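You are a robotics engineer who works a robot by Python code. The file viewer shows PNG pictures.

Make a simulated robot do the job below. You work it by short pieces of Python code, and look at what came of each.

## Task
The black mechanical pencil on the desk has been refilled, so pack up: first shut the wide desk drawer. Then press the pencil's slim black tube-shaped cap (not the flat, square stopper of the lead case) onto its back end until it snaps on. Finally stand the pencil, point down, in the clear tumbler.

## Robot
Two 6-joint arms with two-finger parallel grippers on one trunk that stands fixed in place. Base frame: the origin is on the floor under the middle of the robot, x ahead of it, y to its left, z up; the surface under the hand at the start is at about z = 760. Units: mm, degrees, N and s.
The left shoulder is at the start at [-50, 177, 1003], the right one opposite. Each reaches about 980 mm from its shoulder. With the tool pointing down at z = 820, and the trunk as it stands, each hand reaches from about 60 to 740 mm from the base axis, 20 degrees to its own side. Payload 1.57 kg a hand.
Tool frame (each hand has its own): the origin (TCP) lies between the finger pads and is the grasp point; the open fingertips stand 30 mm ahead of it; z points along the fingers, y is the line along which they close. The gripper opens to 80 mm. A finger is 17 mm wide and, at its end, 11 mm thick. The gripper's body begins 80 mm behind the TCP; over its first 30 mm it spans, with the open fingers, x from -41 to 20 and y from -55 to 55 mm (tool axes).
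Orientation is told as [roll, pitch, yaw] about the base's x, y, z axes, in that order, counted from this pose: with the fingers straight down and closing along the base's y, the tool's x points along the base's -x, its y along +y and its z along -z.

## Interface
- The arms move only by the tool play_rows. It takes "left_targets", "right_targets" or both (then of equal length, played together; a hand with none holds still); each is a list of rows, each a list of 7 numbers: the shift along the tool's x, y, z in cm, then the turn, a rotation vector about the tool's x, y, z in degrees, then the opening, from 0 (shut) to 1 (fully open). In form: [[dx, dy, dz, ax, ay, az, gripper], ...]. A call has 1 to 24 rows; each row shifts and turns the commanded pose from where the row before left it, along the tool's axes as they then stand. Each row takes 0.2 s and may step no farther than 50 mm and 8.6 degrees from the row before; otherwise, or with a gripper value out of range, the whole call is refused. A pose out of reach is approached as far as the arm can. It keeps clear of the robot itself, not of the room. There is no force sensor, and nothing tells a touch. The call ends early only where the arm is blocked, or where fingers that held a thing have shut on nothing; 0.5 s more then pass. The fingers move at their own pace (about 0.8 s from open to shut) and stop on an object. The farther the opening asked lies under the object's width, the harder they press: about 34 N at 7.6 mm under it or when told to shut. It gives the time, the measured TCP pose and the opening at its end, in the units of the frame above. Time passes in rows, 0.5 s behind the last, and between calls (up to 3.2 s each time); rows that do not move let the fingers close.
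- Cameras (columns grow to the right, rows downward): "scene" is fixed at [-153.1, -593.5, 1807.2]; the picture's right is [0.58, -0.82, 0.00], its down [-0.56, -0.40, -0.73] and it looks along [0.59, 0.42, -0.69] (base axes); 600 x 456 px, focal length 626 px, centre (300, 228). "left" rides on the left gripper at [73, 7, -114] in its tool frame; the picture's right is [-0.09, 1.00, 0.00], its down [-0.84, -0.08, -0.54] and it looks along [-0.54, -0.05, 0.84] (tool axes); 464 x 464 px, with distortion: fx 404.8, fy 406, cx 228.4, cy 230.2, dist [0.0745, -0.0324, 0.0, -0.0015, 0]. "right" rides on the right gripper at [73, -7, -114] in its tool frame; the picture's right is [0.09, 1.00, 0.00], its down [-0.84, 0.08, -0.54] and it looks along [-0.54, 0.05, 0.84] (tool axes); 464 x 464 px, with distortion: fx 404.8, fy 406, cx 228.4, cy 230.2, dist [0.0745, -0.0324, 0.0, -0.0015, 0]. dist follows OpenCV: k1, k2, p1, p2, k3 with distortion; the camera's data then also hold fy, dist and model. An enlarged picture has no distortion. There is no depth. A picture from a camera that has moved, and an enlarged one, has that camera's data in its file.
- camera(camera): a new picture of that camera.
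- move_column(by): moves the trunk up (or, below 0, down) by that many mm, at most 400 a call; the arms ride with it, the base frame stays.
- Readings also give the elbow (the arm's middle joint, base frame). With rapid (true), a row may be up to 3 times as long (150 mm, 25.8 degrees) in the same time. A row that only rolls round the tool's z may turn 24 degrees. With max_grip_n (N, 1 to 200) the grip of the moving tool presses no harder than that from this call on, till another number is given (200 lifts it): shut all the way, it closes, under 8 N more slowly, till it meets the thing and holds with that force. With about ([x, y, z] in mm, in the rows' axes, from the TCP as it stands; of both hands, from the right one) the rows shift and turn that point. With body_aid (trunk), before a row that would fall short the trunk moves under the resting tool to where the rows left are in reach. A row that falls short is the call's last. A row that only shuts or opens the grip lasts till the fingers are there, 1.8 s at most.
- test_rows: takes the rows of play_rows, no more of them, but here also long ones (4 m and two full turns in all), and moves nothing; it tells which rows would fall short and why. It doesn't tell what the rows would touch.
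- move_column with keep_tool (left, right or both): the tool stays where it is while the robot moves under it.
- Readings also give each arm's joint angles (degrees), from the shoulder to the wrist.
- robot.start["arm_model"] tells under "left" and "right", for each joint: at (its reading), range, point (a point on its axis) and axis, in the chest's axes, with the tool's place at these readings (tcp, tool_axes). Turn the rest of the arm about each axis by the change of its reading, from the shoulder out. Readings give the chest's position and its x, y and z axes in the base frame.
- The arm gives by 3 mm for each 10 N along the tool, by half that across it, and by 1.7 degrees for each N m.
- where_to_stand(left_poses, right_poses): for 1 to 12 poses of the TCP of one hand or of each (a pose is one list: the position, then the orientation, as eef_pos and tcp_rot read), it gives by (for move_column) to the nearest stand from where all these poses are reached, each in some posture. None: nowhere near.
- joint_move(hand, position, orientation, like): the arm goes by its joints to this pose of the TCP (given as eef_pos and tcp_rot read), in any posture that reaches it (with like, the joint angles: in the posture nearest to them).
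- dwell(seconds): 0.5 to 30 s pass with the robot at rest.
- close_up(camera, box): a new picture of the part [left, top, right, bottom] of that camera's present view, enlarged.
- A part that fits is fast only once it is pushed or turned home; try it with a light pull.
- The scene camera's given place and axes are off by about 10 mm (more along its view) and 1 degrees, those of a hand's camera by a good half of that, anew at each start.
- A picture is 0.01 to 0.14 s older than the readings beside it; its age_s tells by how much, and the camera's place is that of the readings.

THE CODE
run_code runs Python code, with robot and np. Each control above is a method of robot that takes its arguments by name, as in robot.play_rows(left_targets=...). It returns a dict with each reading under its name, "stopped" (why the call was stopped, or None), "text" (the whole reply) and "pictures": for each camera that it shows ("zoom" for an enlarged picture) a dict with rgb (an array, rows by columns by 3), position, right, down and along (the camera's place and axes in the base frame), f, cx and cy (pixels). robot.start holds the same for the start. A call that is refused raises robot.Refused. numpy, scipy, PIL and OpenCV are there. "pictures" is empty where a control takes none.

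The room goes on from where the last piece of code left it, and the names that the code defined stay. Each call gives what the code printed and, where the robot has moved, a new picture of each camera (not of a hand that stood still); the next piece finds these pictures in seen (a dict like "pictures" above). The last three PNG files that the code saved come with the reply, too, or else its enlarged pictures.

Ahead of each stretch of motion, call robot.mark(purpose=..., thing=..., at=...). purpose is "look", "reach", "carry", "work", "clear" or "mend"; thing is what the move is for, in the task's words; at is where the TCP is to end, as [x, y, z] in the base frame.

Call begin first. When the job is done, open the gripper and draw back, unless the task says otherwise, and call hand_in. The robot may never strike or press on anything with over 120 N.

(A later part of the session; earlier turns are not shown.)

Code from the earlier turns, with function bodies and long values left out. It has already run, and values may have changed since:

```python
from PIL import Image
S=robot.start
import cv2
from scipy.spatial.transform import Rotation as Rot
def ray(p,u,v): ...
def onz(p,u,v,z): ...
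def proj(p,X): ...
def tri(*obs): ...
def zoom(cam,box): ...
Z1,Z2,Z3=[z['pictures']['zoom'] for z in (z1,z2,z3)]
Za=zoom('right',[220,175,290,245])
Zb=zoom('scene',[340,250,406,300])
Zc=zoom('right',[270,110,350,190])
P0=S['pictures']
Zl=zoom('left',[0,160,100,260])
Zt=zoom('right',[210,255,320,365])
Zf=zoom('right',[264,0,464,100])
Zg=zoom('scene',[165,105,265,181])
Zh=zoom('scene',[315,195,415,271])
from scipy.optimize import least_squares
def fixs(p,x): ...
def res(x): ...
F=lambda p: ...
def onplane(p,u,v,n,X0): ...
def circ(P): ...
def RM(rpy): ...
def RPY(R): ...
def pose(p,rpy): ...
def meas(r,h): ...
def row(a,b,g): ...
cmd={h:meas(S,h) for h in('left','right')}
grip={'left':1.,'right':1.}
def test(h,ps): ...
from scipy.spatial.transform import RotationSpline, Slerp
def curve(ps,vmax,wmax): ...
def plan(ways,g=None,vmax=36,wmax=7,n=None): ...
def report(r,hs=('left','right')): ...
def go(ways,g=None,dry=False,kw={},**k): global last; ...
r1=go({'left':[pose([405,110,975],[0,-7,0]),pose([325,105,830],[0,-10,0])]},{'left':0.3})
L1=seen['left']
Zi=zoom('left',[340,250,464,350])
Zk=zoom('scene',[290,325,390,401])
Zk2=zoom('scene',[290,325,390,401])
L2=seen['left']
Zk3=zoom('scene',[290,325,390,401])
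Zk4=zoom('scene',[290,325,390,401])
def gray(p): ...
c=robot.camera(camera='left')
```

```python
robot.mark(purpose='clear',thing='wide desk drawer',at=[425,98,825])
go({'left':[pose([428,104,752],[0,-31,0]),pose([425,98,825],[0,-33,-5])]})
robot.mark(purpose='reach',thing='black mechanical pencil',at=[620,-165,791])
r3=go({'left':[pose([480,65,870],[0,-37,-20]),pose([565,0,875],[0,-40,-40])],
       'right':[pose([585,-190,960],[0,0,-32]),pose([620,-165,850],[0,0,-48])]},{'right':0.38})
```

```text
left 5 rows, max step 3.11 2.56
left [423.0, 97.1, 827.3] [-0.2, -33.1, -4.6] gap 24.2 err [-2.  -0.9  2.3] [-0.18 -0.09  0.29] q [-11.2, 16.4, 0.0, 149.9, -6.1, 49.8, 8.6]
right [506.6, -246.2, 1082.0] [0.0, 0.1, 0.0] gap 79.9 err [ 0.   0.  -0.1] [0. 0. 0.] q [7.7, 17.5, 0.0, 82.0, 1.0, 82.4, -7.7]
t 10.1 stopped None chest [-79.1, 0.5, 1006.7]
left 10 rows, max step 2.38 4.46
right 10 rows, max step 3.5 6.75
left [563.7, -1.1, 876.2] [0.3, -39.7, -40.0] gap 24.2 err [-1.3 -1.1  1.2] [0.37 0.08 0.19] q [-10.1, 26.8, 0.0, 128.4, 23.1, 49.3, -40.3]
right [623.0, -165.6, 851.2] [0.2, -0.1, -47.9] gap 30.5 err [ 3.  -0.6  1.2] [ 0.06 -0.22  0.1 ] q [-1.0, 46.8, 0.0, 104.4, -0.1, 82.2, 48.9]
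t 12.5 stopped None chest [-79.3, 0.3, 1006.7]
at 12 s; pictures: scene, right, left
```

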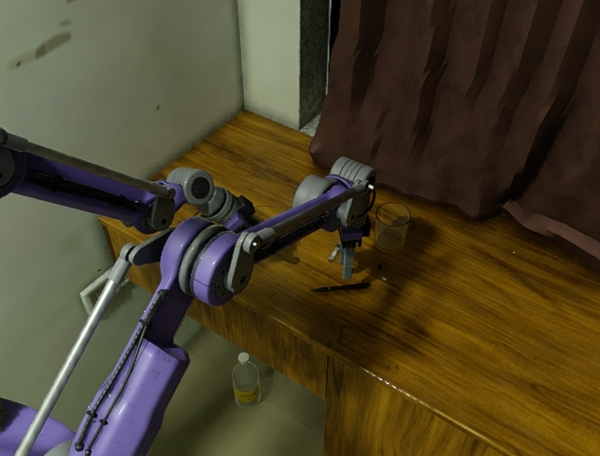

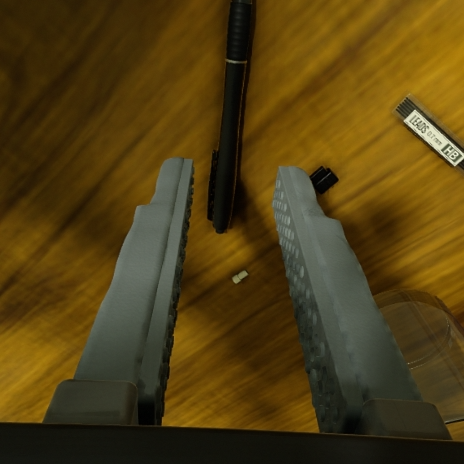

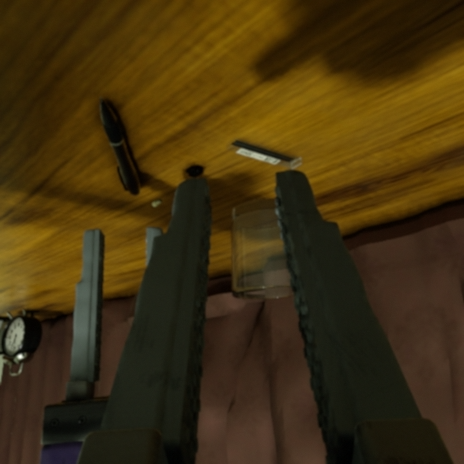

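```python
V={}
V['R0']=('right',[P0['right'],Z1,Za,Zc,Zt,Zf]);V['L0']=('left',[P0['left'],Zl]);V['L1']=('left',[L1,Zi])
def tiles(cam):
    return [robot.camera(camera=cam)['pictures'][cam]]+[zoom(cam,[x,y,x+232,y+232]) for x in(0,232) for y in(0,200)]
V['R3']=('right',tiles('right'));V['L3']=('left',tiles('left'))
V['S']=('scene',[P0['scene'],Z2,Zb,Zh,Zg,Z3,zoom('scene',[330,240,530,392]),zoom('scene',[250,240,400,354]),zoom('scene',[150,100,350,252])])
print({k:v for k,v in V['R3'][1][0].items() if k!='rgb'})
Ra=zoom('right',[150,130,320,300]);Rb=zoom('right',[190,0,290,100]);La=zoom('left',[70,90,230,250])
Rf1=zoom('right',[150,140,228,218]);Rf2=zoom('right',[255,145,333,223]);Lf1=zoom('left',[150,160,228,238]);Lf2=zoom('left',[255,155,333,233])
def show(name,ps,sc=1):
    im=np.hstack([p['rgb'] if isinstance(p,dict) else p for p in ps]);im=(255*(im/255.)**0.7).astype(np.uint8)
    Image.fromarray(im).resize((int(im.shape[1]*sc),int(im.shape[0]*sc)),Image.BICUBIC).save(name+'.png')
show('a',[Ra,Rb,La]);show('b',[Rf1,Rf2]);show('c',[Lf1,Lf2])
```

```text
{'position': array([ 568.8, -116. ,  965.9]), 'right': array([0.68, 0.74, 0.  ]), 'down': array([ 0.62, -0.57,  0.54]), 'along': array([ 0.4 , -0.37, -0.84]), 'f': 404.8, 'cx': 228.4, 'cy': 230.2, 'fy': 406.0, 'dist': array([ 0.07, -0.03,  0.  , -0.  ,  0.  ]), 'model': 'radial', 'age_s': 0.02}
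at 12 s; pictures: a.png, b.png, c.png
```

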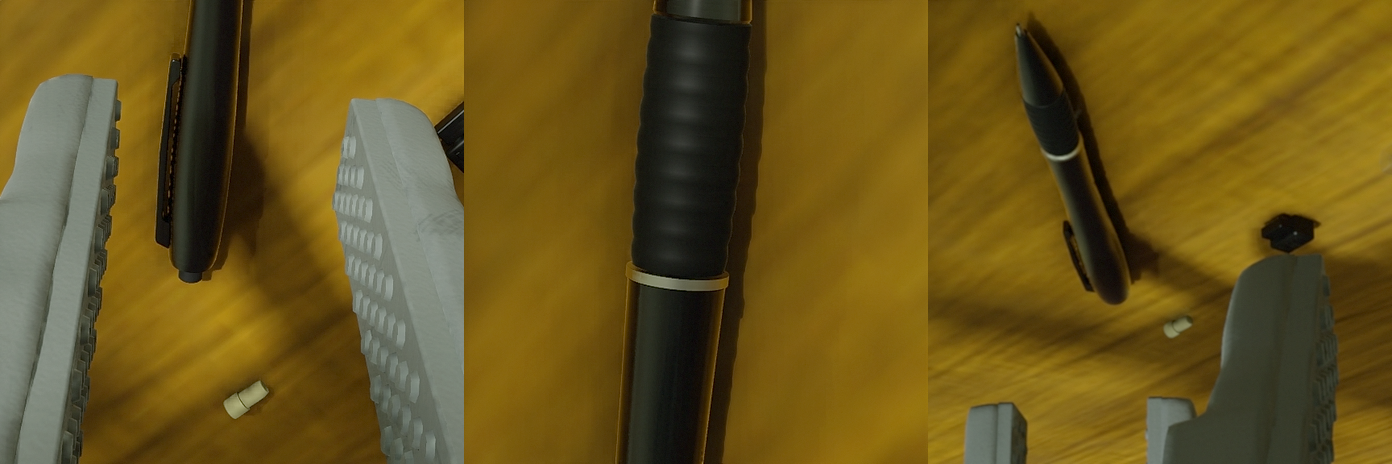

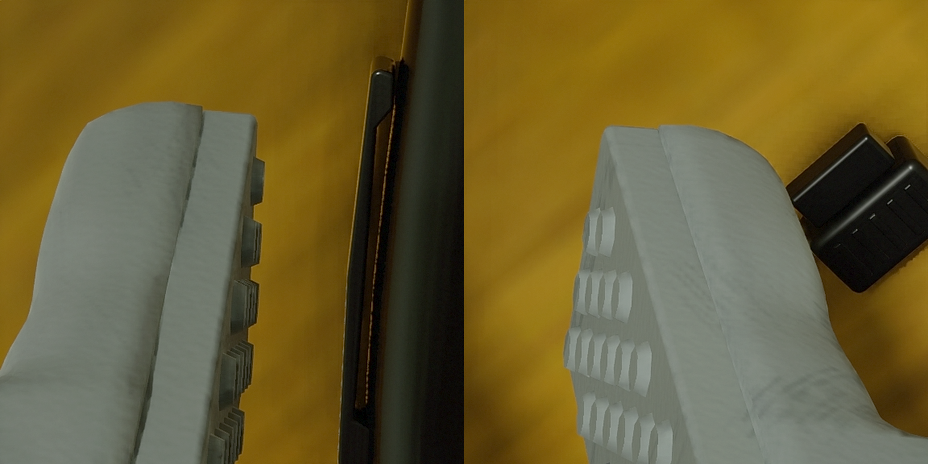

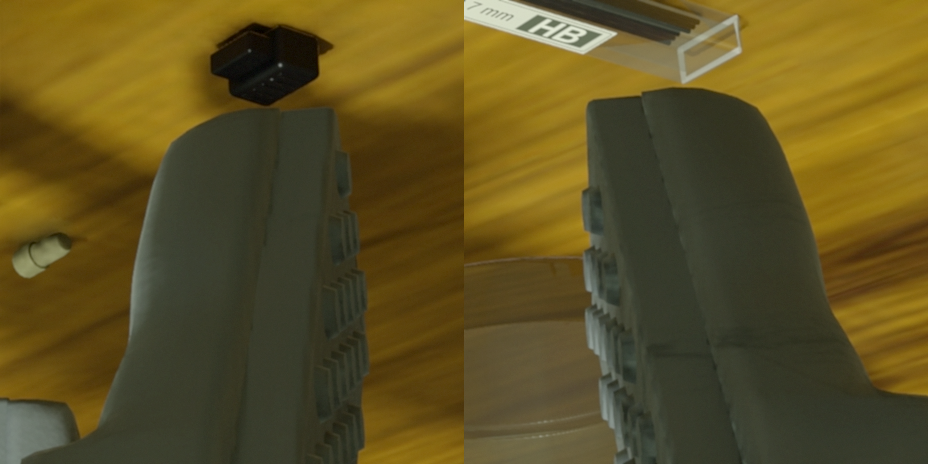

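```python
def projN(p,X):
    d=X-p['position'];z=d@p['along'];x=d@p['right']/z;y=d@p['down']/z
    if 'dist' in p:
        k1,k2,p1,p2,_=p['dist'];r2=np.minimum(x*x+y*y,1.0);k=1+k1*r2+k2*r2*r2
        x,y=x*k+2*p1*x*y+p2*(r2+2*x*x),y*k+p1*(r2+2*y*y)+2*p2*x*y
    return np.stack([p['cx']+p['f']*x,p['cy']+p.get('fy',p['f'])*y],-1)
MOUNT={'left':np.array([73,7,-114.]),'right':np.array([73,-7,-114.])}
def CR(p):return np.array([p['right'],p['down'],p['along']]).T
for h,r,p in(('left',S,P0['left']),('left',r1,L1),('left',r3,V['L3'][1][0]),('right',S,P0['right']),('right',r3,V['R3'][1][0])):
    m=meas(r,h);print(h,m[1].T@(p['position']-m[0]),np.round(m[1].T@CR(p),4).T.tolist())
```

```text
left [  74.01    5.47 -115.21] [[-0.09, 0.996, -0.0018], [-0.8367, -0.0766, -0.5423], [-0.5401, -0.0472, 0.8402]]
left [  73.79    5.76 -114.15] [[-0.0926, 0.9957, -0.0008], [-0.8366, -0.0783, -0.5423], [-0.54, -0.0495, 0.8402]]
left [  72.66    6.74 -113.84] [[-0.0922, 0.9957, 0.0014], [-0.8365, -0.0766, -0.5425], [-0.5402, -0.0512, 0.84]]
right [  71.9    -6.1  -114.87] [[0.0914, 0.9958, -0.001], [-0.8354, 0.0761, -0.5445], [-0.5421, 0.0507, 0.8388]]
right [  72.94   -6.56 -114.85] [[0.0921, 0.9958, -0.0002], [-0.8372, 0.0773, -0.5415], [-0.5392, 0.0499, 0.8407]]
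at 12 s; pictures: none, as the robot has not moved
```

```python
def orth(M):
    u,s,vt=np.linalg.svd(M);return u@vt
MR={'left':orth(np.array([[-0.0918,0.9958,0],[-0.8366,-0.0771,-0.5424],[-0.5401,-0.0498,0.8401]]).T),
    'right':orth(np.array([[0.0918,0.9958,0],[-0.8366,0.0771,-0.5424],[-0.5401,0.0498,0.8401]]).T)}
def toolpose(p,h):
    R=orth(CR(p))@MR[h].T;return (p['position']-R@MOUNT[h],R)
RES=0.5;xs_=np.arange(475,900,RES);ys_=np.arange(-450,350,RES)
GX,GY=np.meshgrid(xs_,ys_,indexing='ij');G3=np.stack([GX,GY,np.full_like(GX,760)],-1)
def rect(name):
    cam,ps=V[name];out=np.zeros(GX.shape+(3,),np.float32);ok=np.zeros(GX.shape,bool)
    hp=np.zeros(GX.shape,np.float32)
    for p in sorted(ps,key=lambda p:p['f']):
        q=F(p) if cam=='scene' else p
        uv=projN(q,G3).astype(np.float32);H,W=p['rgb'].shape[:2]
        m=(uv[...,0]>2)&(uv[...,0]<W-3)&(uv[...,1]>2)&(uv[...,1]<H-3)&((G3-q['position'])@q['along']>20)
        im=cv2.remap(p['rgb'].astype(np.float32),uv[...,0],uv[...,1],cv2.INTER_LINEAR)
        sm=cv2.GaussianBlur(im,(0,0),1.5)
        m&=(sm[...,0]>1.2*sm[...,1])&(sm[...,1]>2.0*sm[...,2])&(sm[...,0]>30)
        m=cv2.erode(m.astype(np.uint8),np.ones((7,7)))>0
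        g=np.log(im[...,0]+im[...,1]+5);mf=m.astype(np.float32)
        h=cv2.GaussianBlur(g,(0,0),1.5)-cv2.GaussianBlur(g*mf,(0,0),7)/(cv2.GaussianBlur(mf,(0,0),7)+1e-6)
        hp[m]=h[m];ok|=m
    return hp,ok
RC={k:rect(k) for k in V}
def match(a,b,w=30,s=24,step=30):
    A,ma=RC[a];B,mb=RC[b];out=[]
    for i in range(w+s,A.shape[0]-w-s,step):
        for j in range(w+s,A.shape[1]-w-s,step):
            if ma[i-w:i+w+1,j-w:j+w+1].mean()<.97 or mb[i-w-8:i+w+9,j-w-8:j+w+9].mean()<.95: continue
            c=cv2.matchTemplate(B[i-w-s:i+w+s+1,j-w-s:j+w+s+1],A[i-w:i+w+1,j-w:j+w+1],cv2.TM_CCOEFF_NORMED)
            k,l=np.unravel_index(c.argmax(),c.shape)
            if c.max()<.8 or min(k,l)==0 or max(k,l)==2*s: continue
            dk=.5*(c[k-1,l]-c[k+1,l])/(c[k-1,l]-2*c[k,l]+c[k+1,l]);dl=.5*(c[k,l-1]-c[k,l+1])/(c[k,l-1]-2*c[k,l]+c[k,l+1])
            Xa=G3[i,j];out.append((Xa,Xa+RES*np.array([k+dk-s,l+dl-s,0])))
    return out
import itertools
MT={}
for a,b in itertools.combinations(V,2):
    m=match(a,b)
    if len(m)>=3: MT[a,b]=np.array(m);d=MT[a,b][:,1]-MT[a,b][:,0];print(a,b,len(m),np.median(d,0),d.std(0))
```

```text
R0 L0 65 [4.58 2.02 0.  ] [0.85 0.88 0.  ]
R0 L1 23 [8.76 1.54 0.  ] [0.23 0.46 0.  ]
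R0 R3 74 [3.11 2.01 0.  ] [0.98 1.02 0.  ]
R0 L3 131 [6.74 0.23 0.  ] [1.68 2.27 0.  ]
R0 S 447 [1.12 1.95 0.  ] [1.9  1.27 0.  ]
L0 L1 95 [4.7  0.74 0.  ] [0.55 0.56 0.  ]
L0 R3 8 [-2.17  3.29  0.  ] [0.05 0.33 0.  ]
L0 L3 61 [3.25 2.1  0.  ] [0.65 1.01 0.  ]
L0 S 296 [-0.96 -2.19  0.  ] [1.37 1.25 0.  ]
L1 R3 5 [-6.93  3.56  0.  ] [0.05 0.05 0.  ]
L1 L3 24 [-2.03  1.84  0.  ] [0.35 0.21 0.  ]
L1 S 84 [-4.49 -1.86  0.  ] [0.93 1.5  0.  ]
R3 L3 44 [ 4.35 -1.73  0.  ] [0.74 0.67 0.  ]
R3 S 89 [-1.95  0.24  0.  ] [2.27 2.1  0.  ]
L3 S 222 [-5.68 -0.68  0.  ] [1.53 3.45 0.  ]
at 12 s; pictures: none, as the robot has not moved
```

```python
def raysN(p,X):  # camera-frame unit rays
    d=(X-p['position'])@CR(p);return d/np.linalg.norm(d,axis=-1,keepdims=True)
def cray(p,u,v):
    o,d=ray(p,u,v);d=np.linalg.solve(CR(p),d);return d/np.linalg.norm(d)
def base(n):
    cam,ps=V[n];return F(ps[0]) if cam=='scene' else ps[0]
FO=[('right',cray(Rf1,254,115),-15.25),('right',cray(Rf2,143,127),15.25),('right',cray(Zc,429,355),40),('right',cray(P0['right'],125.5,153),-40),
    ('left',cray(Lf1,333,109),-12.1),('left',cray(Lf2,125,101),12.1),('left',cray(P0['left'],132,185),-40),('left',cray(P0['left'],353,165.5),40)]
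def campose(n,x,names):
    cam,ps=V[n];p=base(n)
    if cam=='scene':
        return p['position']+x[12:15],Rot.from_rotvec(np.radians(x[15:18])).as_matrix()@orth(CR(p))
    t,R=toolpose(p,cam);k=0 if cam=='left' else 6;e=x[22+6*names.index(n):][:6]
    R=Rot.from_rotvec(np.radians(e[3:])).as_matrix()@R;t=t+e[:3]
    return t+R@(MOUNT[cam]+x[k:k+3]),R@Rot.from_rotvec(np.radians(x[k+3:k+6])).as_matrix()@MR[cam]
def BA():
    global XB,NAMES
    names=list(V);obs={k:(raysN(base(k[0]),m[:,0]),raysN(base(k[1]),m[:,1])) for k,m in MT.items()}
    def res(x,pr=False):
        cp={n:campose(n,x,names) for n in names};z=760+x[18];r=[]
        def hit(n,d):
            o,R=cp[n];d=d@R.T;return o[:2]+d[:,:2]*((z-o[2])/d[:,2:])
        for (a,b),(da,db) in obs.items():
            e=hit(a,da)-hit(b,db)
            if pr:print(a,b,np.median(e,0),np.median(abs(e),0))
            e=e/[0.2,0.5];e=e/(1+e*e/4)**.25
            r.append((e*min(1,(30/len(e))**.5)).ravel())
        for h,d,y in FO:
            k=0 if h=='left' else 6;o=MOUNT[h]+x[k:k+3];dd=Rot.from_rotvec(np.radians(x[k+3:k+6])).as_matrix()@MR[h]@d
            e=np.cross(np.array([8+x[19],y+np.sign(y)*(0.5+x[20]),29.7+x[21]])-o,dd)
            if pr:print(h,y,e)
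            r.append(e/0.2)
        sg=np.r_[[3]*3,[.6]*3,[3]*3,[.6]*3,[10]*3,[1]*3,4,.6,.5,.5,np.tile([.4]*3+[.05]*3,len(names))]
        r.append(x/sg);return np.concatenate(r)
    s=least_squares(res,np.zeros(22+6*len(names)));res(s.x,True)
    sd=np.sqrt(np.diag(np.linalg.inv(s.jac.T@s.jac)));print(s.x[:22],sd[:22],s.x[22:].reshape(-1,6),sep='\n');XB=s.x;NAMES=names
BA()
def C(p,cam,name=None):
    q=dict(p);x=XB
    if cam=='scene':o,R=campose('S',x,NAMES)
    elif name:o,R=campose(name,x,NAMES)
    else:
        t,R=toolpose(p,cam);k=0 if cam=='left' else 6
        o,R=t+R@(MOUNT[cam]+x[k:k+3]),R@Rot.from_rotvec(np.radians(x[k+3:k+6])).as_matrix()@MR[cam]
    q['position']=o;q['right'],q['down'],q['along']=R.T;return q
```

```text
R0 L0 [-0.01 -0.01] [0.06 0.1 ]
R0 L1 [ 0.01 -0.01] [0.05 0.11]
R0 R3 [0.02 0.02] [0.08 0.24]
R0 L3 [-0.03 -0.05] [0.1  0.15]
R0 S [-0.   -0.06] [0.09 0.24]
L0 L1 [-0.04 -0.06] [0.09 0.16]
L0 R3 [0.07 0.07] [0.09 0.24]
L0 L3 [-0.05  0.03] [0.12 0.13]
L0 S [-0.    0.03] [0.09 0.24]
L1 R3 [ 0.11 -0.02] [0.11 0.02]
L1 L3 [-0.03  0.01] [0.08 0.12]
L1 S [-0.02 -0.04] [0.08 0.22]
R3 L3 [ 0.03 -0.02] [0.05 0.09]
R3 S [ 0.02 -0.02] [0.07 0.19]
L3 S [-0.    0.12] [0.07 0.2 ]
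right -15.25 [ 0.08 -0.03  0.04]
right 15.25 [0.06 0.01 0.02]
right 40 [0.15 0.08 0.04]
right -40 [-0.26  0.14 -0.08]
left -12.1 [ 0.08 -0.03  0.03]
left 12.1 [-0.08  0.11 -0.05]
left -40 [ 0.12 -0.26 -0.02]
left 40 [-0.15 -0.   -0.07]
[ 0.42 -6.18  6.44 -0.18 -0.25 -0.07 -4.68 -2.76  3.64 -0.5   0.    0.
 -1.1   3.35  8.11 -0.44  0.02  0.12 -0.35  0.01  0.35  0.1 ]
[0.43 0.18 0.54 0.04 0.03 0.06 0.39 0.18 0.59 0.05 0.04 0.07 1.03 1.15
 1.3  0.03 0.03 0.06 0.54 0.41 0.12 0.45]
[[-0.26 -0.25  0.14 -0.02 -0.02  0.04]
 [-0.03  0.37 -0.24  0.02  0.03 -0.03]
 [ 0.22  0.02  1.18 -0.05 -0.04  0.05]
 [-0.06  0.23 -0.9   0.03 -0.   -0.04]
 [ 0.13 -0.38 -0.18  0.02 -0.01  0.  ]
 [ 0.    0.    0.    0.    0.    0.  ]]
at 12 s; pictures: none, as the robot has not moved
```

```python
cZ1,cZa,cZc=[C(p,'right','R0') for p in(Z1,Za,Zc)];cRa,cRb,cRf1=[C(p,'right','R3') for p in(Ra,Rb,Rf1)];cLa=C(La,'left','L3');cZb,cZ2=[C(p,'scene') for p in(Zb,Z2)]
tip=tri((cZc,463,88),(cLa,90,24),(cZ2,120,354));print('tip',tip)
ring=tri((cZc,252,226),(cRb,214,276),(cLa,133,147));print('ring',ring)
back=tri((cZa,171,126),(cRa,191,273),(cZb,276,317));print('back',back)
print('len',np.linalg.norm(back[0]-tip[0]),np.degrees(np.arctan2(*(back[0]-tip[0])[1::-1])))
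u=(back[0]-tip[0]);u/=np.linalg.norm(u)
print('clip end',(onz(cRf1,382,68,764)-tip[0])@u,'ring',(ring[0]-tip[0])@u)
for p,a,b,v in[(cRb,165,260,300),(cRb,155,246,450),(cRa,188,241,20),(cRa,172,229,180),(cRa,171,214,258),(cRa,178,203,272)]:
    A,B=onz(p,a,v,765.5),onz(p,b,v,765.5);print('s',((A+B)/2-tip[0])@u,'d',np.linalg.norm(A-B),(A+B)/2)
print('cap',onz(cZa,189,383,759.7),onz(cZb,361.5,169,759.7))
cb=onz(cZa,189,383,759.7)
print('cap top',onplane(cZb,367,116,[.8,.6,0],cb),onplane(cZa,193,441,[1,0,0],cb), 'dia',np.linalg.norm(onz(cZa,171,385,760)-onz(cZa,208,383,760)))
print(toolpose(Ra,'right'),toolpose(La,'left')[0])
Image.fromarray(np.hstack([cv2.resize((255*(Za['rgb'][350:455,140:245]/255.)**.6).astype(np.uint8),(525,525),interpolation=cv2.INTER_CUBIC),cv2.resize((255*(Zb['rgb'][95:200,315:420]/255.)**.6).astype(np.uint8),(525,525),interpolation=cv2.INTER_CUBIC)])).save('a.png')
show('b',[zoom('right',[195,195,245,245])])
```

```text
tip (array([ 570.43, -108.02,  764.27]), [0.73, 0.1, 0.72])
ring (array([ 600.34, -141.21,  766.13]), [0.41, 0.12, 0.33])
back (array([ 662.45, -209.38,  764.42]), [0.5, 0.37, 0.19])
len 136.89773570475447 -47.76803445148903
clip end 89.02804277102992 ring 44.679257049733806
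s 46.96830598249125 d 9.295919094695847 [ 602.04 -142.76  765.5 ]
s 61.46928787053659 d 9.281108633765891 [ 611.95 -153.35  765.5 ]
s 80.35280888637968 d 9.722139661483753 [ 624.25 -167.68  765.5 ]
s 113.61139238548495 d 11.378878120299392 [ 646.74 -192.19  765.5 ]
s 132.074440738869 d 8.969817324299592 [ 659.04 -205.96  765.5 ]
s 135.57548844822838 d 5.257335344849166 [ 661.29 -208.65  765.5 ]
cap [ 720.77 -199.17  759.7 ] [ 719.91 -200.35  759.7 ]
cap top [ 720.95 -199.4   777.57] [ 720.77 -199.43  779.51] dia 7.160394411642565
(array([ 623.3 , -165.24,  851.97]), array([[-0.67,  0.74,  0.  ],
       [ 0.74,  0.67,  0.  ],
       [-0.  ,  0.  , -1.  ]])) [563.69  -1.67 876.31]
at 12 s; pictures: a.png, b.png
```

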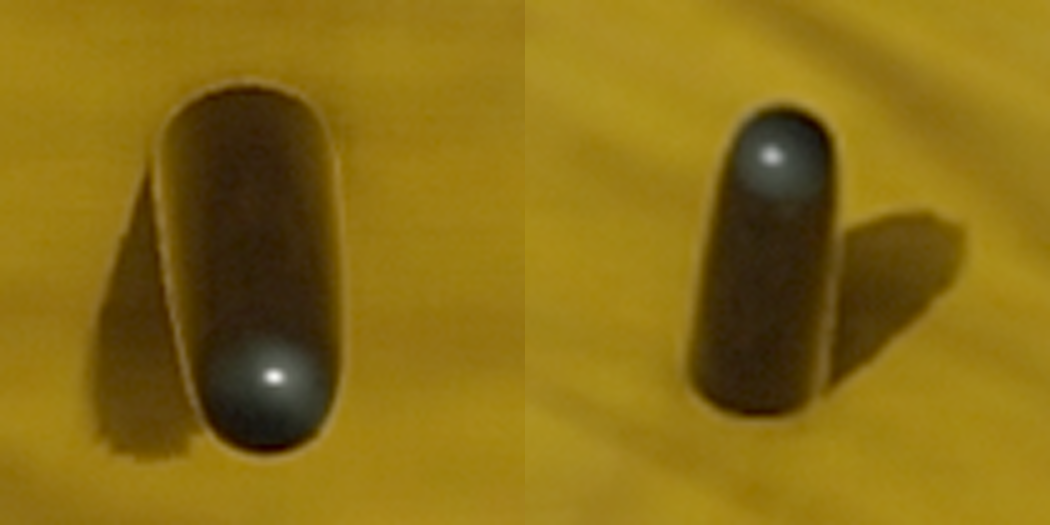

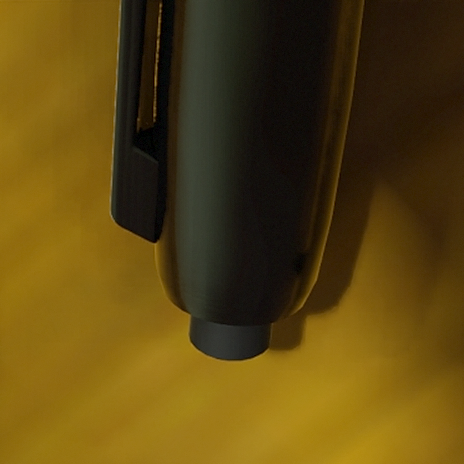

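```python
def now(h):
    return toolpose(robot.camera(camera=h)['pictures'][h],h)
def rebase(h):
    t,R=now(h);print(h,'rebase',t,RPY(R),'d',t-cmd[h][0],np.degrees(Rot.from_matrix(R@cmd[h][1].T).as_rotvec()));cmd[h]=(t,R)
rebase('right');cmd['right'][0][2]-=0.7
robot.mark(purpose='reach',thing='black mechanical pencil',at=[621.4,-164.4,790.6])
r4=go({'right':[pose([621.4,-164.4,790.6],[0,0,-47.8])]},vmax=14)
t,R=now('right');print(t,RPY(R))
Rc=zoom('right',[160,90,310,240]);Sc=zoom('scene',[310,255,390,316])
```

```text
right rebase [ 623.3  -165.24  851.97] [  0.2   -0.04 -47.88] d [ 3.3  -0.24  1.97] [ 0.11 -0.17  0.12]
right 7 rows, max step 1.18 0.04
left [563.7, -0.9, 876.1] [0.3, -39.8, -39.9] gap 24.2 err [-1.3 -0.9  1.1] [0.3  0.01 0.29] q [-10.1, 26.7, 0.0, 128.5, 23.2, 49.3, -40.2]
right [620.3, -163.3, 790.0] [-0.3, 0.0, -47.9] gap 30.5 err [-1.1  1.1 -0.6] [-0.2   0.22 -0.1 ] q [-1.2, 51.6, 0.0, 111.6, -0.4, 82.6, 49.1]
t 14.3 stopped None chest [-79.0, 0.4, 1006.7]
[ 620.56 -164.27  792.2 ] [ -0.3   -0.02 -47.87]
at 14 s; pictures: scene, right, 078_zoom.png, 079_zoom.png
```

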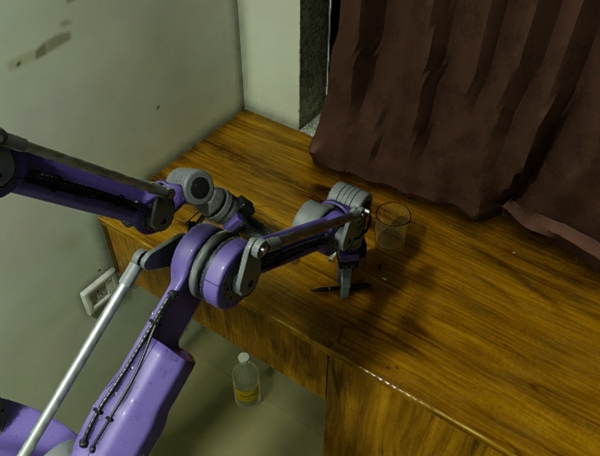

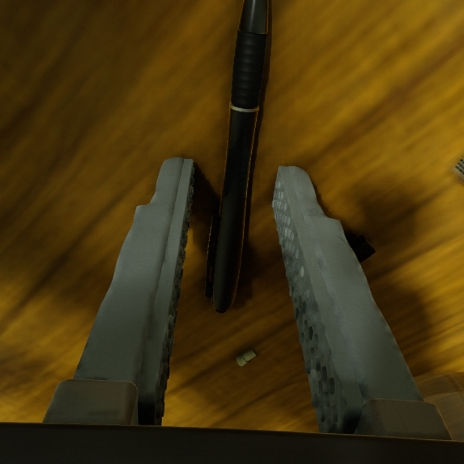

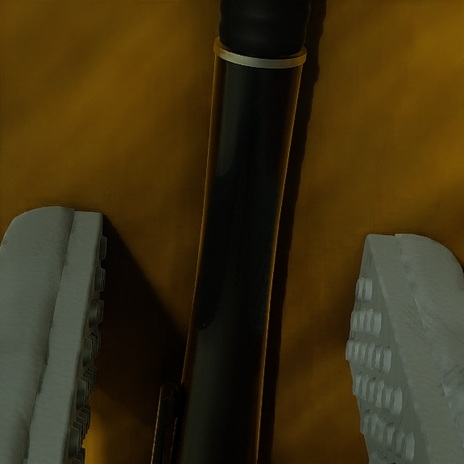

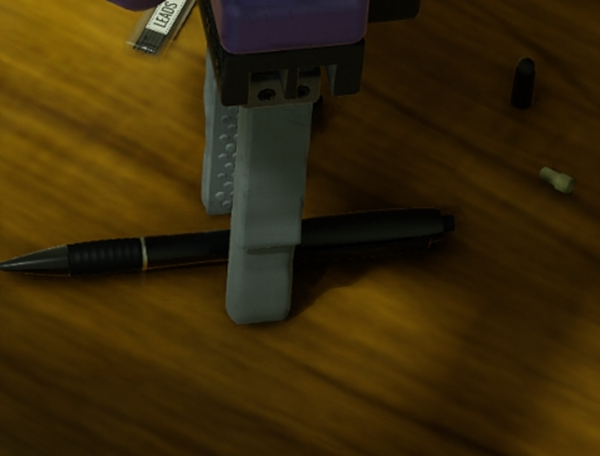

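```python
def setgrip(h,g,**kw):
    global last
    last=robot.play_rows(**{h+'_targets':[[0,0,0,0,0,0,g]]},**kw);grip[h]=g;report(last,[h]);return last
setgrip('right',0)
Rd=zoom('right',[160,90,310,240]);Rd2=zoom('right',[160,220,290,350])
```

```text
right [620.1, -163.3, 790.1] [-0.3, 0.0, -47.9] gap 8.7 err [-1.3  1.1 -0.5] [-0.2   0.22 -0.1 ] q [-1.2, 51.6, 0.0, 111.6, -0.4, 82.6, 49.1]
t 15.1 stopped None chest [-79.1, 0.4, 1006.7]
at 15 s; pictures: scene, right, 082_zoom.png, 083_zoom.png
```

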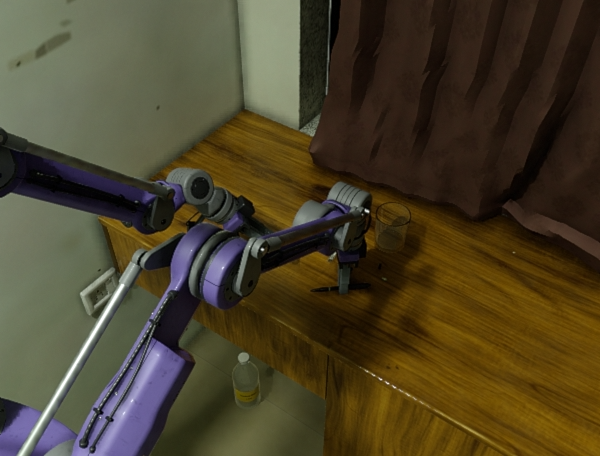

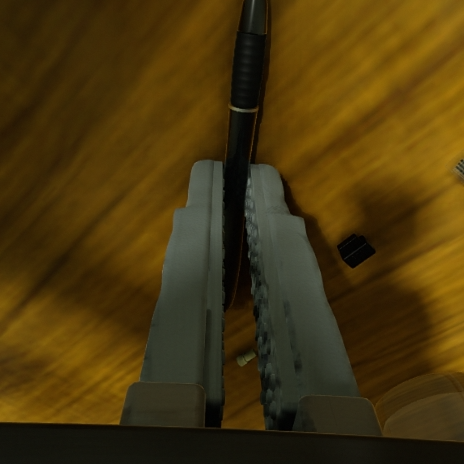

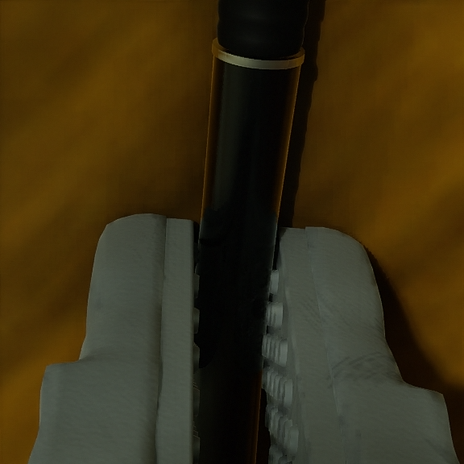

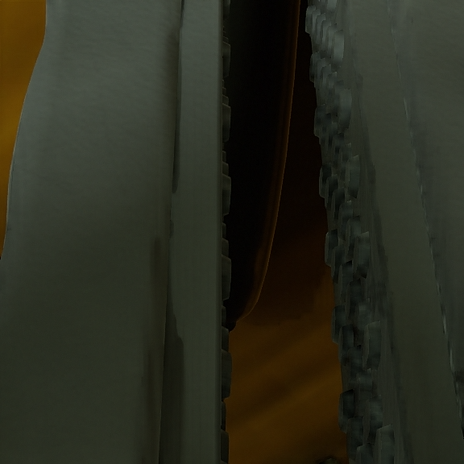

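```python
def plan(ways,g=None,vmax=36,wmax=7,n=None,span={}):
    g=g or {};cs={h:curve([cmd[h]]+ps,vmax,wmax) for h,ps in ways.items()}
    if n is None: n=int(np.ceil(max(c[0] for c in cs.values())+1.8))
    out={};global TR;TR={}
    for h,(T,f) in cs.items():
        i0,i1=[int(round(x*n)) for x in span.get(h,(0,1))]
        w=np.array([max(0,min(1,(i-i0+1)/2.8,(i1-i)/2.8)) for i in range(n)]);s=np.cumsum(w)/w.sum()
        a=cmd[h];rows=[];TR[h]=[]
        for k,si in enumerate(s):
            gg=g.get(h,grip[h]); gg=gg(si) if callable(gg) else gg
            b=f(si);rows.append([float(x) for x in row(a,b,gg)]);a=b;TR[h].append(b)
        out[h]=rows
    return out
def at(X,rpy,loc):
    R=RM(rpy);return (np.array(X,float)-R@np.array(loc,float),R)
rebase('left')
capG=at([720.5,-199.5,764.7],[0,-33,-40],[3.5,0,30]);capPre=(capG[0]-38*capG[1][:,2],capG[1]);print(capG[0],capPre[0])
penUp=at([620,-270,900],[0,-90,50],[0,0,25.5])
sl=Slerp([0,1],Rot.from_matrix(np.array([cmd['right'][1],penUp[1]])))
way={'right':[(np.array([621,-166,830.]),sl(0.03).as_matrix()),(np.array([616,-205,880.]),sl(0.3).as_matrix()),penUp],'left':[capPre]}
go(way,dry=True,vmax=20,wmax=7.5,span={'left':(0.45,1)})
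for a,b in list(zip(TR['right'],TR['left']))[::2]:print('tip',a[0]+a[1]@[76,0,25.5],'back',a[0]+a[1]@[-61,0,25.5],'cam',a[0]+a[1]@[100,-7,-114],'L',b[0]+b[1]@[0,0,30])
test('left',[capPre,capG,at([620,-270,975],[0,-33,-40],[3.5,0,30])]);
```

```text
left rebase [563.5   -1.5  876.22] [  0.22 -39.75 -39.96] d [-1.5  -1.5   1.22] [0.29 0.08 0.19]
[ 710.23 -190.88  791.77] [ 694.38 -177.58  823.64]
right 20 rows, max step 1.75 7.48
left 20 rows, max step 2.47 0.74
every row is in reach
tip [ 570.18 -108.52  772.66] back [ 662.91 -209.36  773.51] cam [547.47 -95.63 911.95] L [578.28 -13.73 853.16]
tip [ 569.02 -112.22  802.77] back [ 665.5  -209.32  808.48] cam [ 538.55 -100.52  940.68] L [578.28 -13.73 853.16]
tip [ 566.44 -134.3   820.15] back [ 673.6  -215.38  846.84] cam [ 506.81 -130.25  948.65] L [578.28 -13.73 853.16]
tip [ 566.53 -163.59  828.25] back [ 677.19 -227.61  877.48] cam [ 481.85 -171.42  941.62] L [578.28 -13.73 853.16]
tip [ 570.4  -186.95  825.31] back [ 677.16 -234.05  897.1 ] cam [ 466.48 -210.1   918.86] L [578.28 -13.73 853.16]
tip [ 577.22 -208.4   822.45] back [ 672.93 -239.84  915.3 ] cam [ 461.18 -249.25  892.82] L [593.36 -34.17 846.73]
tip [ 586.36 -227.72  820.59] back [ 664.62 -245.83  931.57] cam [ 466.14 -287.46  865.99] L [621.51 -72.32 834.75]
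tip [ 597.06 -244.52  820.1 ] back [ 652.66 -252.53  945.05] cam [ 480.86 -323.07  840.45] L [ 649.64 -110.46  822.78]
tip [ 608.45 -258.54  821.19] back [ 637.7  -260.37  955.02] cam [ 504.23 -354.53  818.09] L [ 677.77 -148.6   810.83]
tip [ 618.07 -268.25  823.4 ] back [ 623.17 -268.22  960.3 ] cam [ 529.84 -377.2   802.69] L [ 701.87 -181.28  800.61]
left hand would fall short: row 1, 2, 3 (row 1: the arm would meet the other arm; short by 52.0 mm and 1.0 degrees; the last pose is in reach with the trunk moved by -50.0 mm; with body_aid the robot looks for a place from which the rows are in reach)
at 15 s; pictures: scene
```

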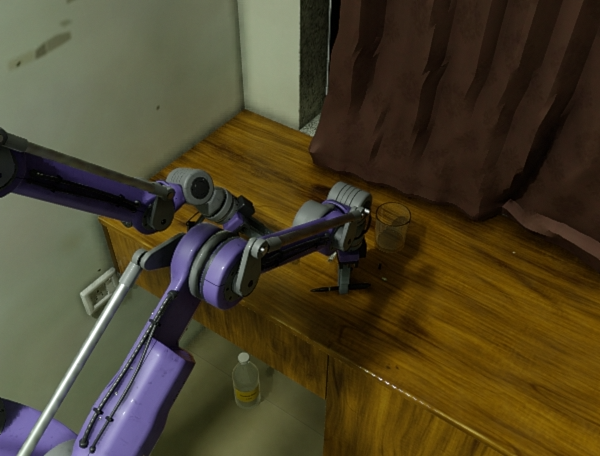

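```python
def test2(pl,pr):
    A={}
    for h,ps in(('left',pl),('right',pr)):
        rows=[];a=cmd[h]
        for b in ps: rows.append([float(x) for x in row(a,b,grip[h])]);a=b
        A[h+'_targets']=rows
    t=robot.test_rows(**A)['text'];print(t);return 'every row is in reach' in t
if test2([cmd['left'],capPre,capG,at([680,-210,940],[0,-33,-40],[3.5,0,30]),at([620,-270,980],[0,-33,-40],[3.5,0,30]),at([620,-270,950],[0,-33,-40],[3.5,0,30])],[penUp]*6):
    robot.mark(purpose='carry',thing='black mechanical pencil',at=[float(x) for x in penUp[0]])
    r5=go(way,vmax=20,wmax=7.5,span={'left':(0.45,1)})
    Lc=zoom('left',[185,95,305,215]);Sd=zoom('scene',[310,200,410,300])
```

```text
every row is in reach
right 20 rows, max step 1.75 7.48
left 20 rows, max step 2.47 0.74
left [696.0, -175.7, 825.7] [-0.3, -33.2, -39.8] gap 24.2 err [1.62 1.88 2.06] [-0.32  0.01  0.04] q [-23.0, 59.8, 0.0, 104.5, 8.9, 51.6, -21.6]
right [600.7, -288.6, 900.5] [-67.7, -89.8, 117.7] gap 8.7 err [-2.91  0.93  0.5 ] [-0.18 -0.09 -0.  ] q [28.4, 54.0, 0.0, 138.1, 94.9, 78.7, -97.0]
t 19.6 stopped None chest [-79.2, 0.4, 1006.7]
at 20 s; pictures: scene, right, left, 092_zoom.png, 093_zoom.png
```

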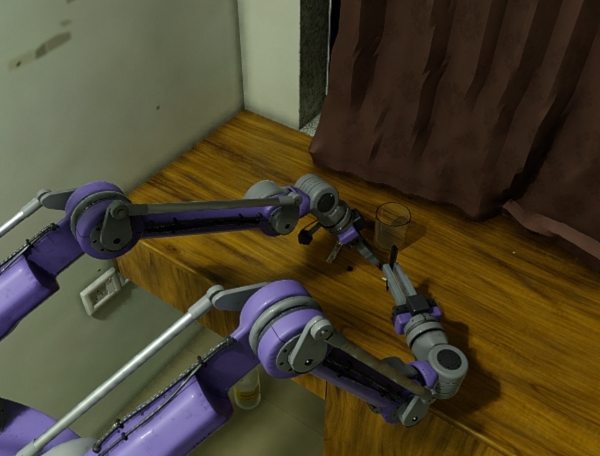

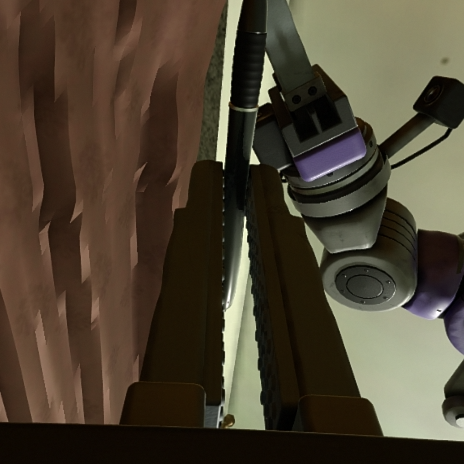

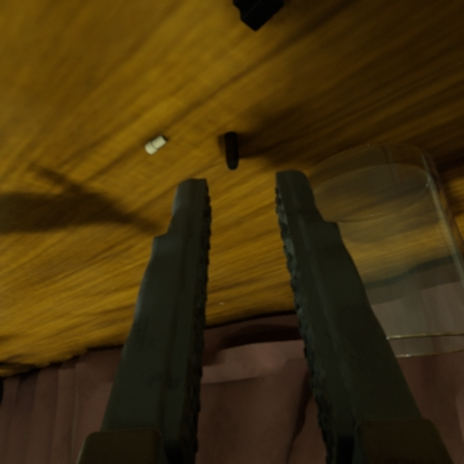

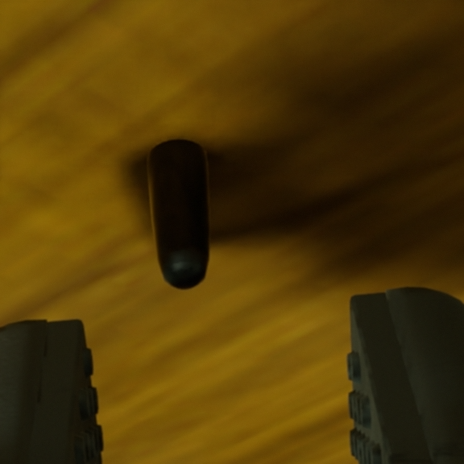

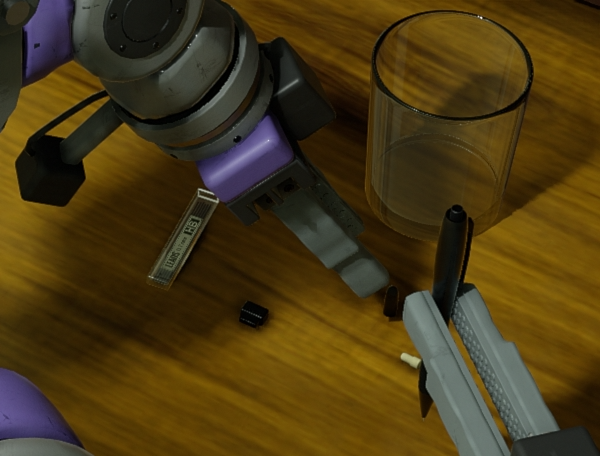

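```python
def addview(n,cam):
    V[n]=(cam,tiles(cam));RC[n]=rect(n)
    for a in V:
        if a!=n:
            m=match(a,n)
            if len(m)>=3:MT[a,n]=np.array(m)
    BA()
addview('L5','left')
Lc2=zoom('left',[202,120,262,180]);Se=zoom('scene',[375,235,415,265]);Re=zoom('right',[200,280,270,350])
cL=C(Lc,'left','L5')
print('base',onz(cL,177,156,759.7),tri((cL,177,156),(C(Za,'right','R0'),189.3,383),(C(Zb,'scene'),361.6,169)))
e=XB[22+6*NAMES.index('L5'):][:6];t,R=toolpose(V['L5'][1][0],'left');print(t,t+e[:3],RPY(R),[now('left')[0] for i in range(3)])
show('a',[Lc2,Re]);Image.fromarray((255*(Se['rgb']/255.)**.5).astype(np.uint8)).save('b.png')
```

```text
R0 L0 [-0.02 -0.02] [0.06 0.11]
R0 L1 [ 0.01 -0.02] [0.05 0.11]
R0 R3 [0.02 0.02] [0.07 0.23]
R0 L3 [-0.04 -0.06] [0.1  0.16]
R0 S [-0.   -0.02] [0.09 0.21]
L0 L1 [-0.04 -0.06] [0.09 0.16]
L0 R3 [0.05 0.06] [0.07 0.24]
L0 L3 [-0.06  0.04] [0.12 0.15]
L0 S [-0.01  0.01] [0.09 0.24]
L1 R3 [ 0.11 -0.03] [0.11 0.03]
L1 L3 [-0.03  0.02] [0.08 0.12]
L1 S [-0.03 -0.08] [0.08 0.23]
R3 L3 [ 0.02 -0.01] [0.05 0.09]
R3 S [0.02 0.04] [0.07 0.2 ]
L3 S [-0.01  0.13] [0.07 0.18]
R0 L5 [ 0.04 -0.05] [0.1  0.26]
L0 L5 [0.08 0.05] [0.09 0.1 ]
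R3 L5 [ 0.01 -0.18] [0.02 0.43]
L3 L5 [-0.08 -0.01] [0.1  0.19]
S L5 [-0.03  0.05] [0.17 0.3 ]
right -15.25 [0.1  0.   0.04]
right 15.25 [0.08 0.01 0.03]
right 40 [0.16 0.06 0.05]
right -40 [-0.23  0.19 -0.06]
left -12.1 [ 0.04 -0.03  0.02]
left 12.1 [-0.1   0.09 -0.05]
left -40 [ 0.1  -0.24 -0.03]
left 40 [-0.19 -0.04 -0.08]
[ 0.57 -6.11  6.39 -0.18 -0.25 -0.02 -4.46 -2.71  3.58 -0.49  0.    0.06
 -1.88  3.93  8.42 -0.44  0.03  0.06 -0.29  0.15  0.37  0.14]
[0.41 0.16 0.48 0.03 0.03 0.05 0.38 0.17 0.55 0.04 0.04 0.06 0.95 1.07
 1.18 0.03 0.03 0.06 0.51 0.4  0.12 0.44]
[[-0.55 -0.23  0.07 -0.02 -0.01  0.04]
 [ 0.09  0.16 -0.2   0.02  0.04 -0.05]
 [ 0.23  0.06  1.25 -0.05 -0.04  0.04]
 [-0.31 -0.08 -0.93  0.03 -0.   -0.05]
 [-0.02 -0.66 -0.03 -0.    0.01 -0.02]
 [ 0.    0.   -0.    0.    0.    0.  ]
 [ 0.56  0.75 -0.17  0.02 -0.03  0.05]]
base [ 719.73 -199.77  759.7 ] (array([ 720.25, -199.97,  759.25]), [0.2, 0.68, 0.53])
[ 695.81 -176.21  825.49] [ 696.37 -175.46  825.33] [ -0.3  -33.14 -39.84] [array([ 695.81, -176.21,  825.49]), array([ 695.81, -176.21,  825.49]), array([ 695.81, -176.21,  825.49])]
at 20 s; pictures: a.png, b.png
```

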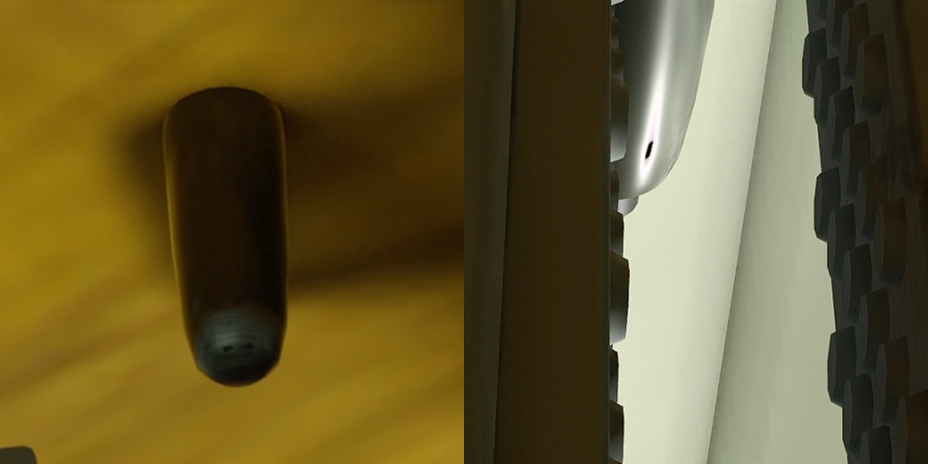

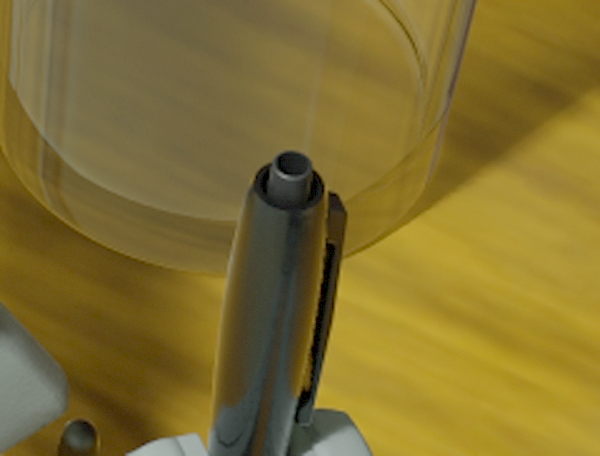

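```python
cmd['left']=(t+e[:3],R)
capG=at([719.9,-199.85,766.2],[0,-33,-40],[3,0,30])
robot.mark(purpose='reach',thing="pencil's cap",at=[float(x) for x in capG[0]])
r6=go({'left':[capG]},vmax=10)
Ld=zoom('left',[195,140,290,235]);Sf=zoom('scene',[355,245,405,283])
def TC(p,h):  # camera in tool frame
    k=0 if h=='left' else 6;q=dict(p);q['position']=MOUNT[h]+XB[k:k+3]
    q['right'],q['down'],q['along']=(Rot.from_rotvec(np.radians(XB[k+3:k+6])).as_matrix()@MR[h]).T;return q
q=TC(Ld,'left');m=capG[1].T@[0,0,-1];print(m,'expected base',proj(q,np.array([3,0,30])+6.5*m),'top',proj(q,np.array([3,0,30])-8*m),now('left')[0])
show('a',[Ld]);show('b',[Sf])
```

```text
left 6 rows, max step 0.92 0.07
left [707.2, -189.8, 792.1] [-0.3, -33.3, -39.8] gap 24.2 err [-2.11  1.16 -0.89] [-0.39 -0.07  0.04] q [-23.6, 67.0, 0.0, 103.4, 8.5, 51.4, -20.8]
right [600.7, -288.3, 900.6] [-43.7, -89.7, 93.7] gap 8.7 err [-2.91  1.23  0.6 ] [-0.3  -0.02 -0.  ] q [28.4, 53.9, 0.0, 138.1, 94.8, 78.6, -96.9]
t 21.2 stopped None chest [-79.2, 0.4, 1006.7]
[0.54 0.   0.84] expected base [222.93 159.93] top [235.33 322.83] [ 708.24 -191.55  790.66]
at 21 s; pictures: scene, right, left, a.png, b.png
```

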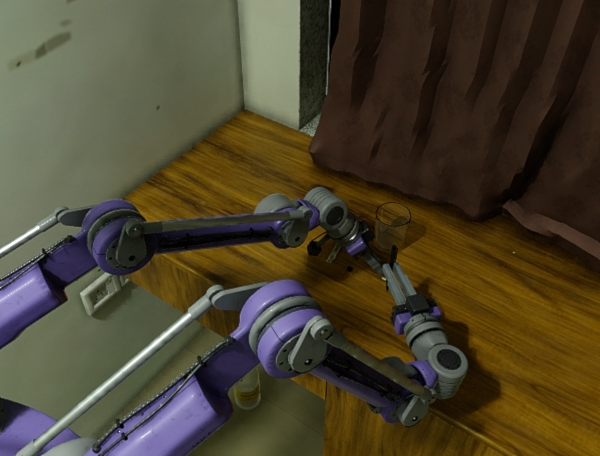

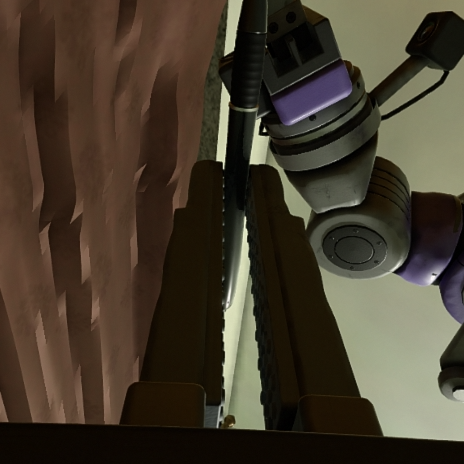

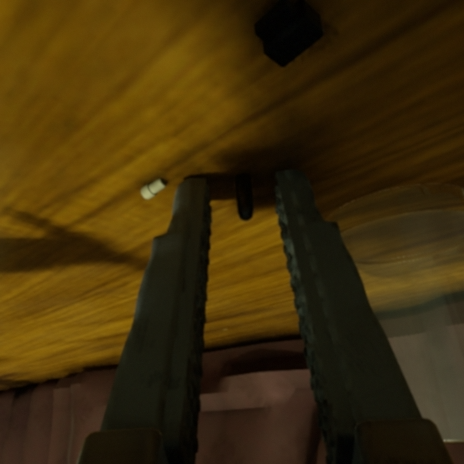

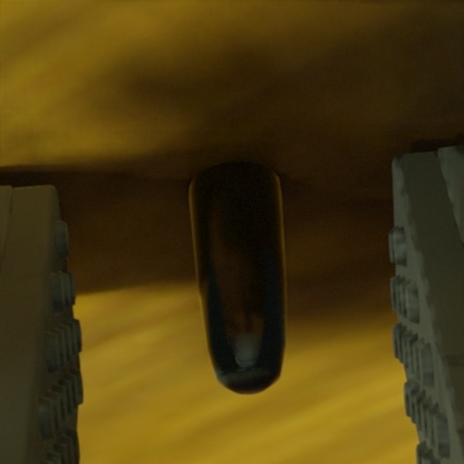

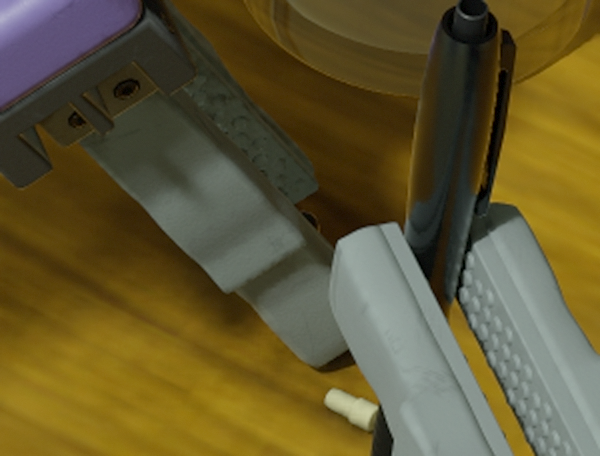

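```python
import io,contextlib
with contextlib.redirect_stdout(io.StringIO()): addview('L6','left')
print([(k,len(v)) for k,v in MT.items() if 'L6' in k],XB[:22])
e=XB[22+6*NAMES.index('L6'):][:6];t,R=toolpose(V['L6'][1][0],'left');t6=t+e[:3];print(t6,e)
cb=onz(C(Ld,'left','L6'),235,187,759.7);print('cap',cb,R.T@(cb-t6))
d=capG[0]+(cb-[719.9,-199.85,759.7])-t6;print('corr',d,R.T@d)
```

```text
[(('R0', 'L6'), 20), (('L0', 'L6'), 5), (('R3', 'L6'), 3), (('L3', 'L6'), 17), (('S', 'L6'), 30), (('L5', 'L6'), 53)] [ 0.59 -6.1   6.3  -0.18 -0.25 -0.01 -4.46 -2.69  3.54 -0.49 -0.    0.07
 -2.17  3.88  8.78 -0.44  0.04  0.04 -0.35  0.14  0.37  0.12]
[ 708.19 -191.16  790.94] [-0.04  0.39  0.28  0.01 -0.    0.01]
cap [ 720.09 -200.26  759.7 ] [ 4.63  0.8  34.32]
corr [ 1.3  -0.21  2.06] [-2.08  0.67 -1.1 ]
at 21 s; pictures: 114_zoom.png, 115_zoom.png, 116_zoom.png
```

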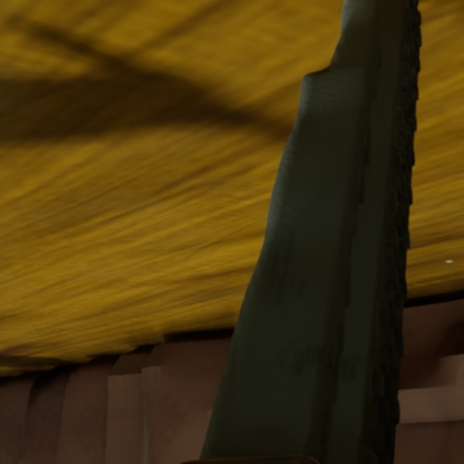

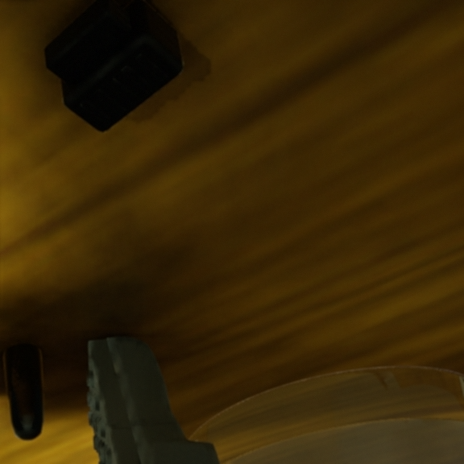

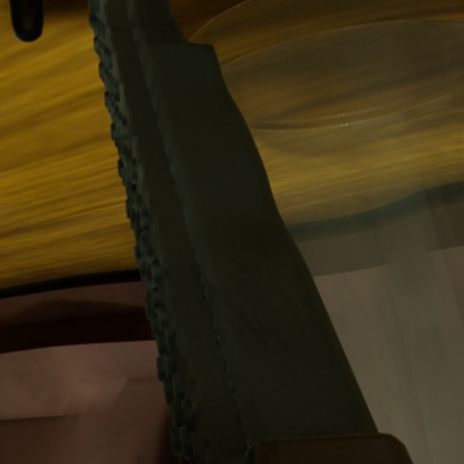

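```python
def nudge(h,d,g=None,n=2,**k):
    return go({h:[(cmd[h][0]+np.array(d,float),cmd[h][1])]},None if g is None else {h:g},n=n,**k)
cmd['left']=(t6,R)
nudge('left',d,0.17)
Ld2=zoom('left',[195,140,290,235]);show('a',[Ld,Ld2]);print(now('left')[0])
```

```text
left 2 rows, max step 0.12 0.0
left [709.8, -190.8, 792.5] [0.3, -33.0, -40.2] gap 13.1 err [ 0.3   0.57 -0.49] [ 0.54 -0.1  -0.05] q [-23.6, 67.3, 0.0, 102.7, 7.9, 51.5, -20.7]
right [600.8, -288.3, 900.5] [-42.3, -89.8, 92.2] gap 8.7 err [-2.81  1.23  0.5 ] [-0.2  -0.01 -0.1 ] q [28.4, 53.9, 0.0, 138.1, 94.8, 78.6, -96.9]
t 21.9 stopped None chest [-79.1, 0.4, 1006.7]
[ 709.54 -190.74  791.49]
at 22 s; pictures: scene, left, a.png
```

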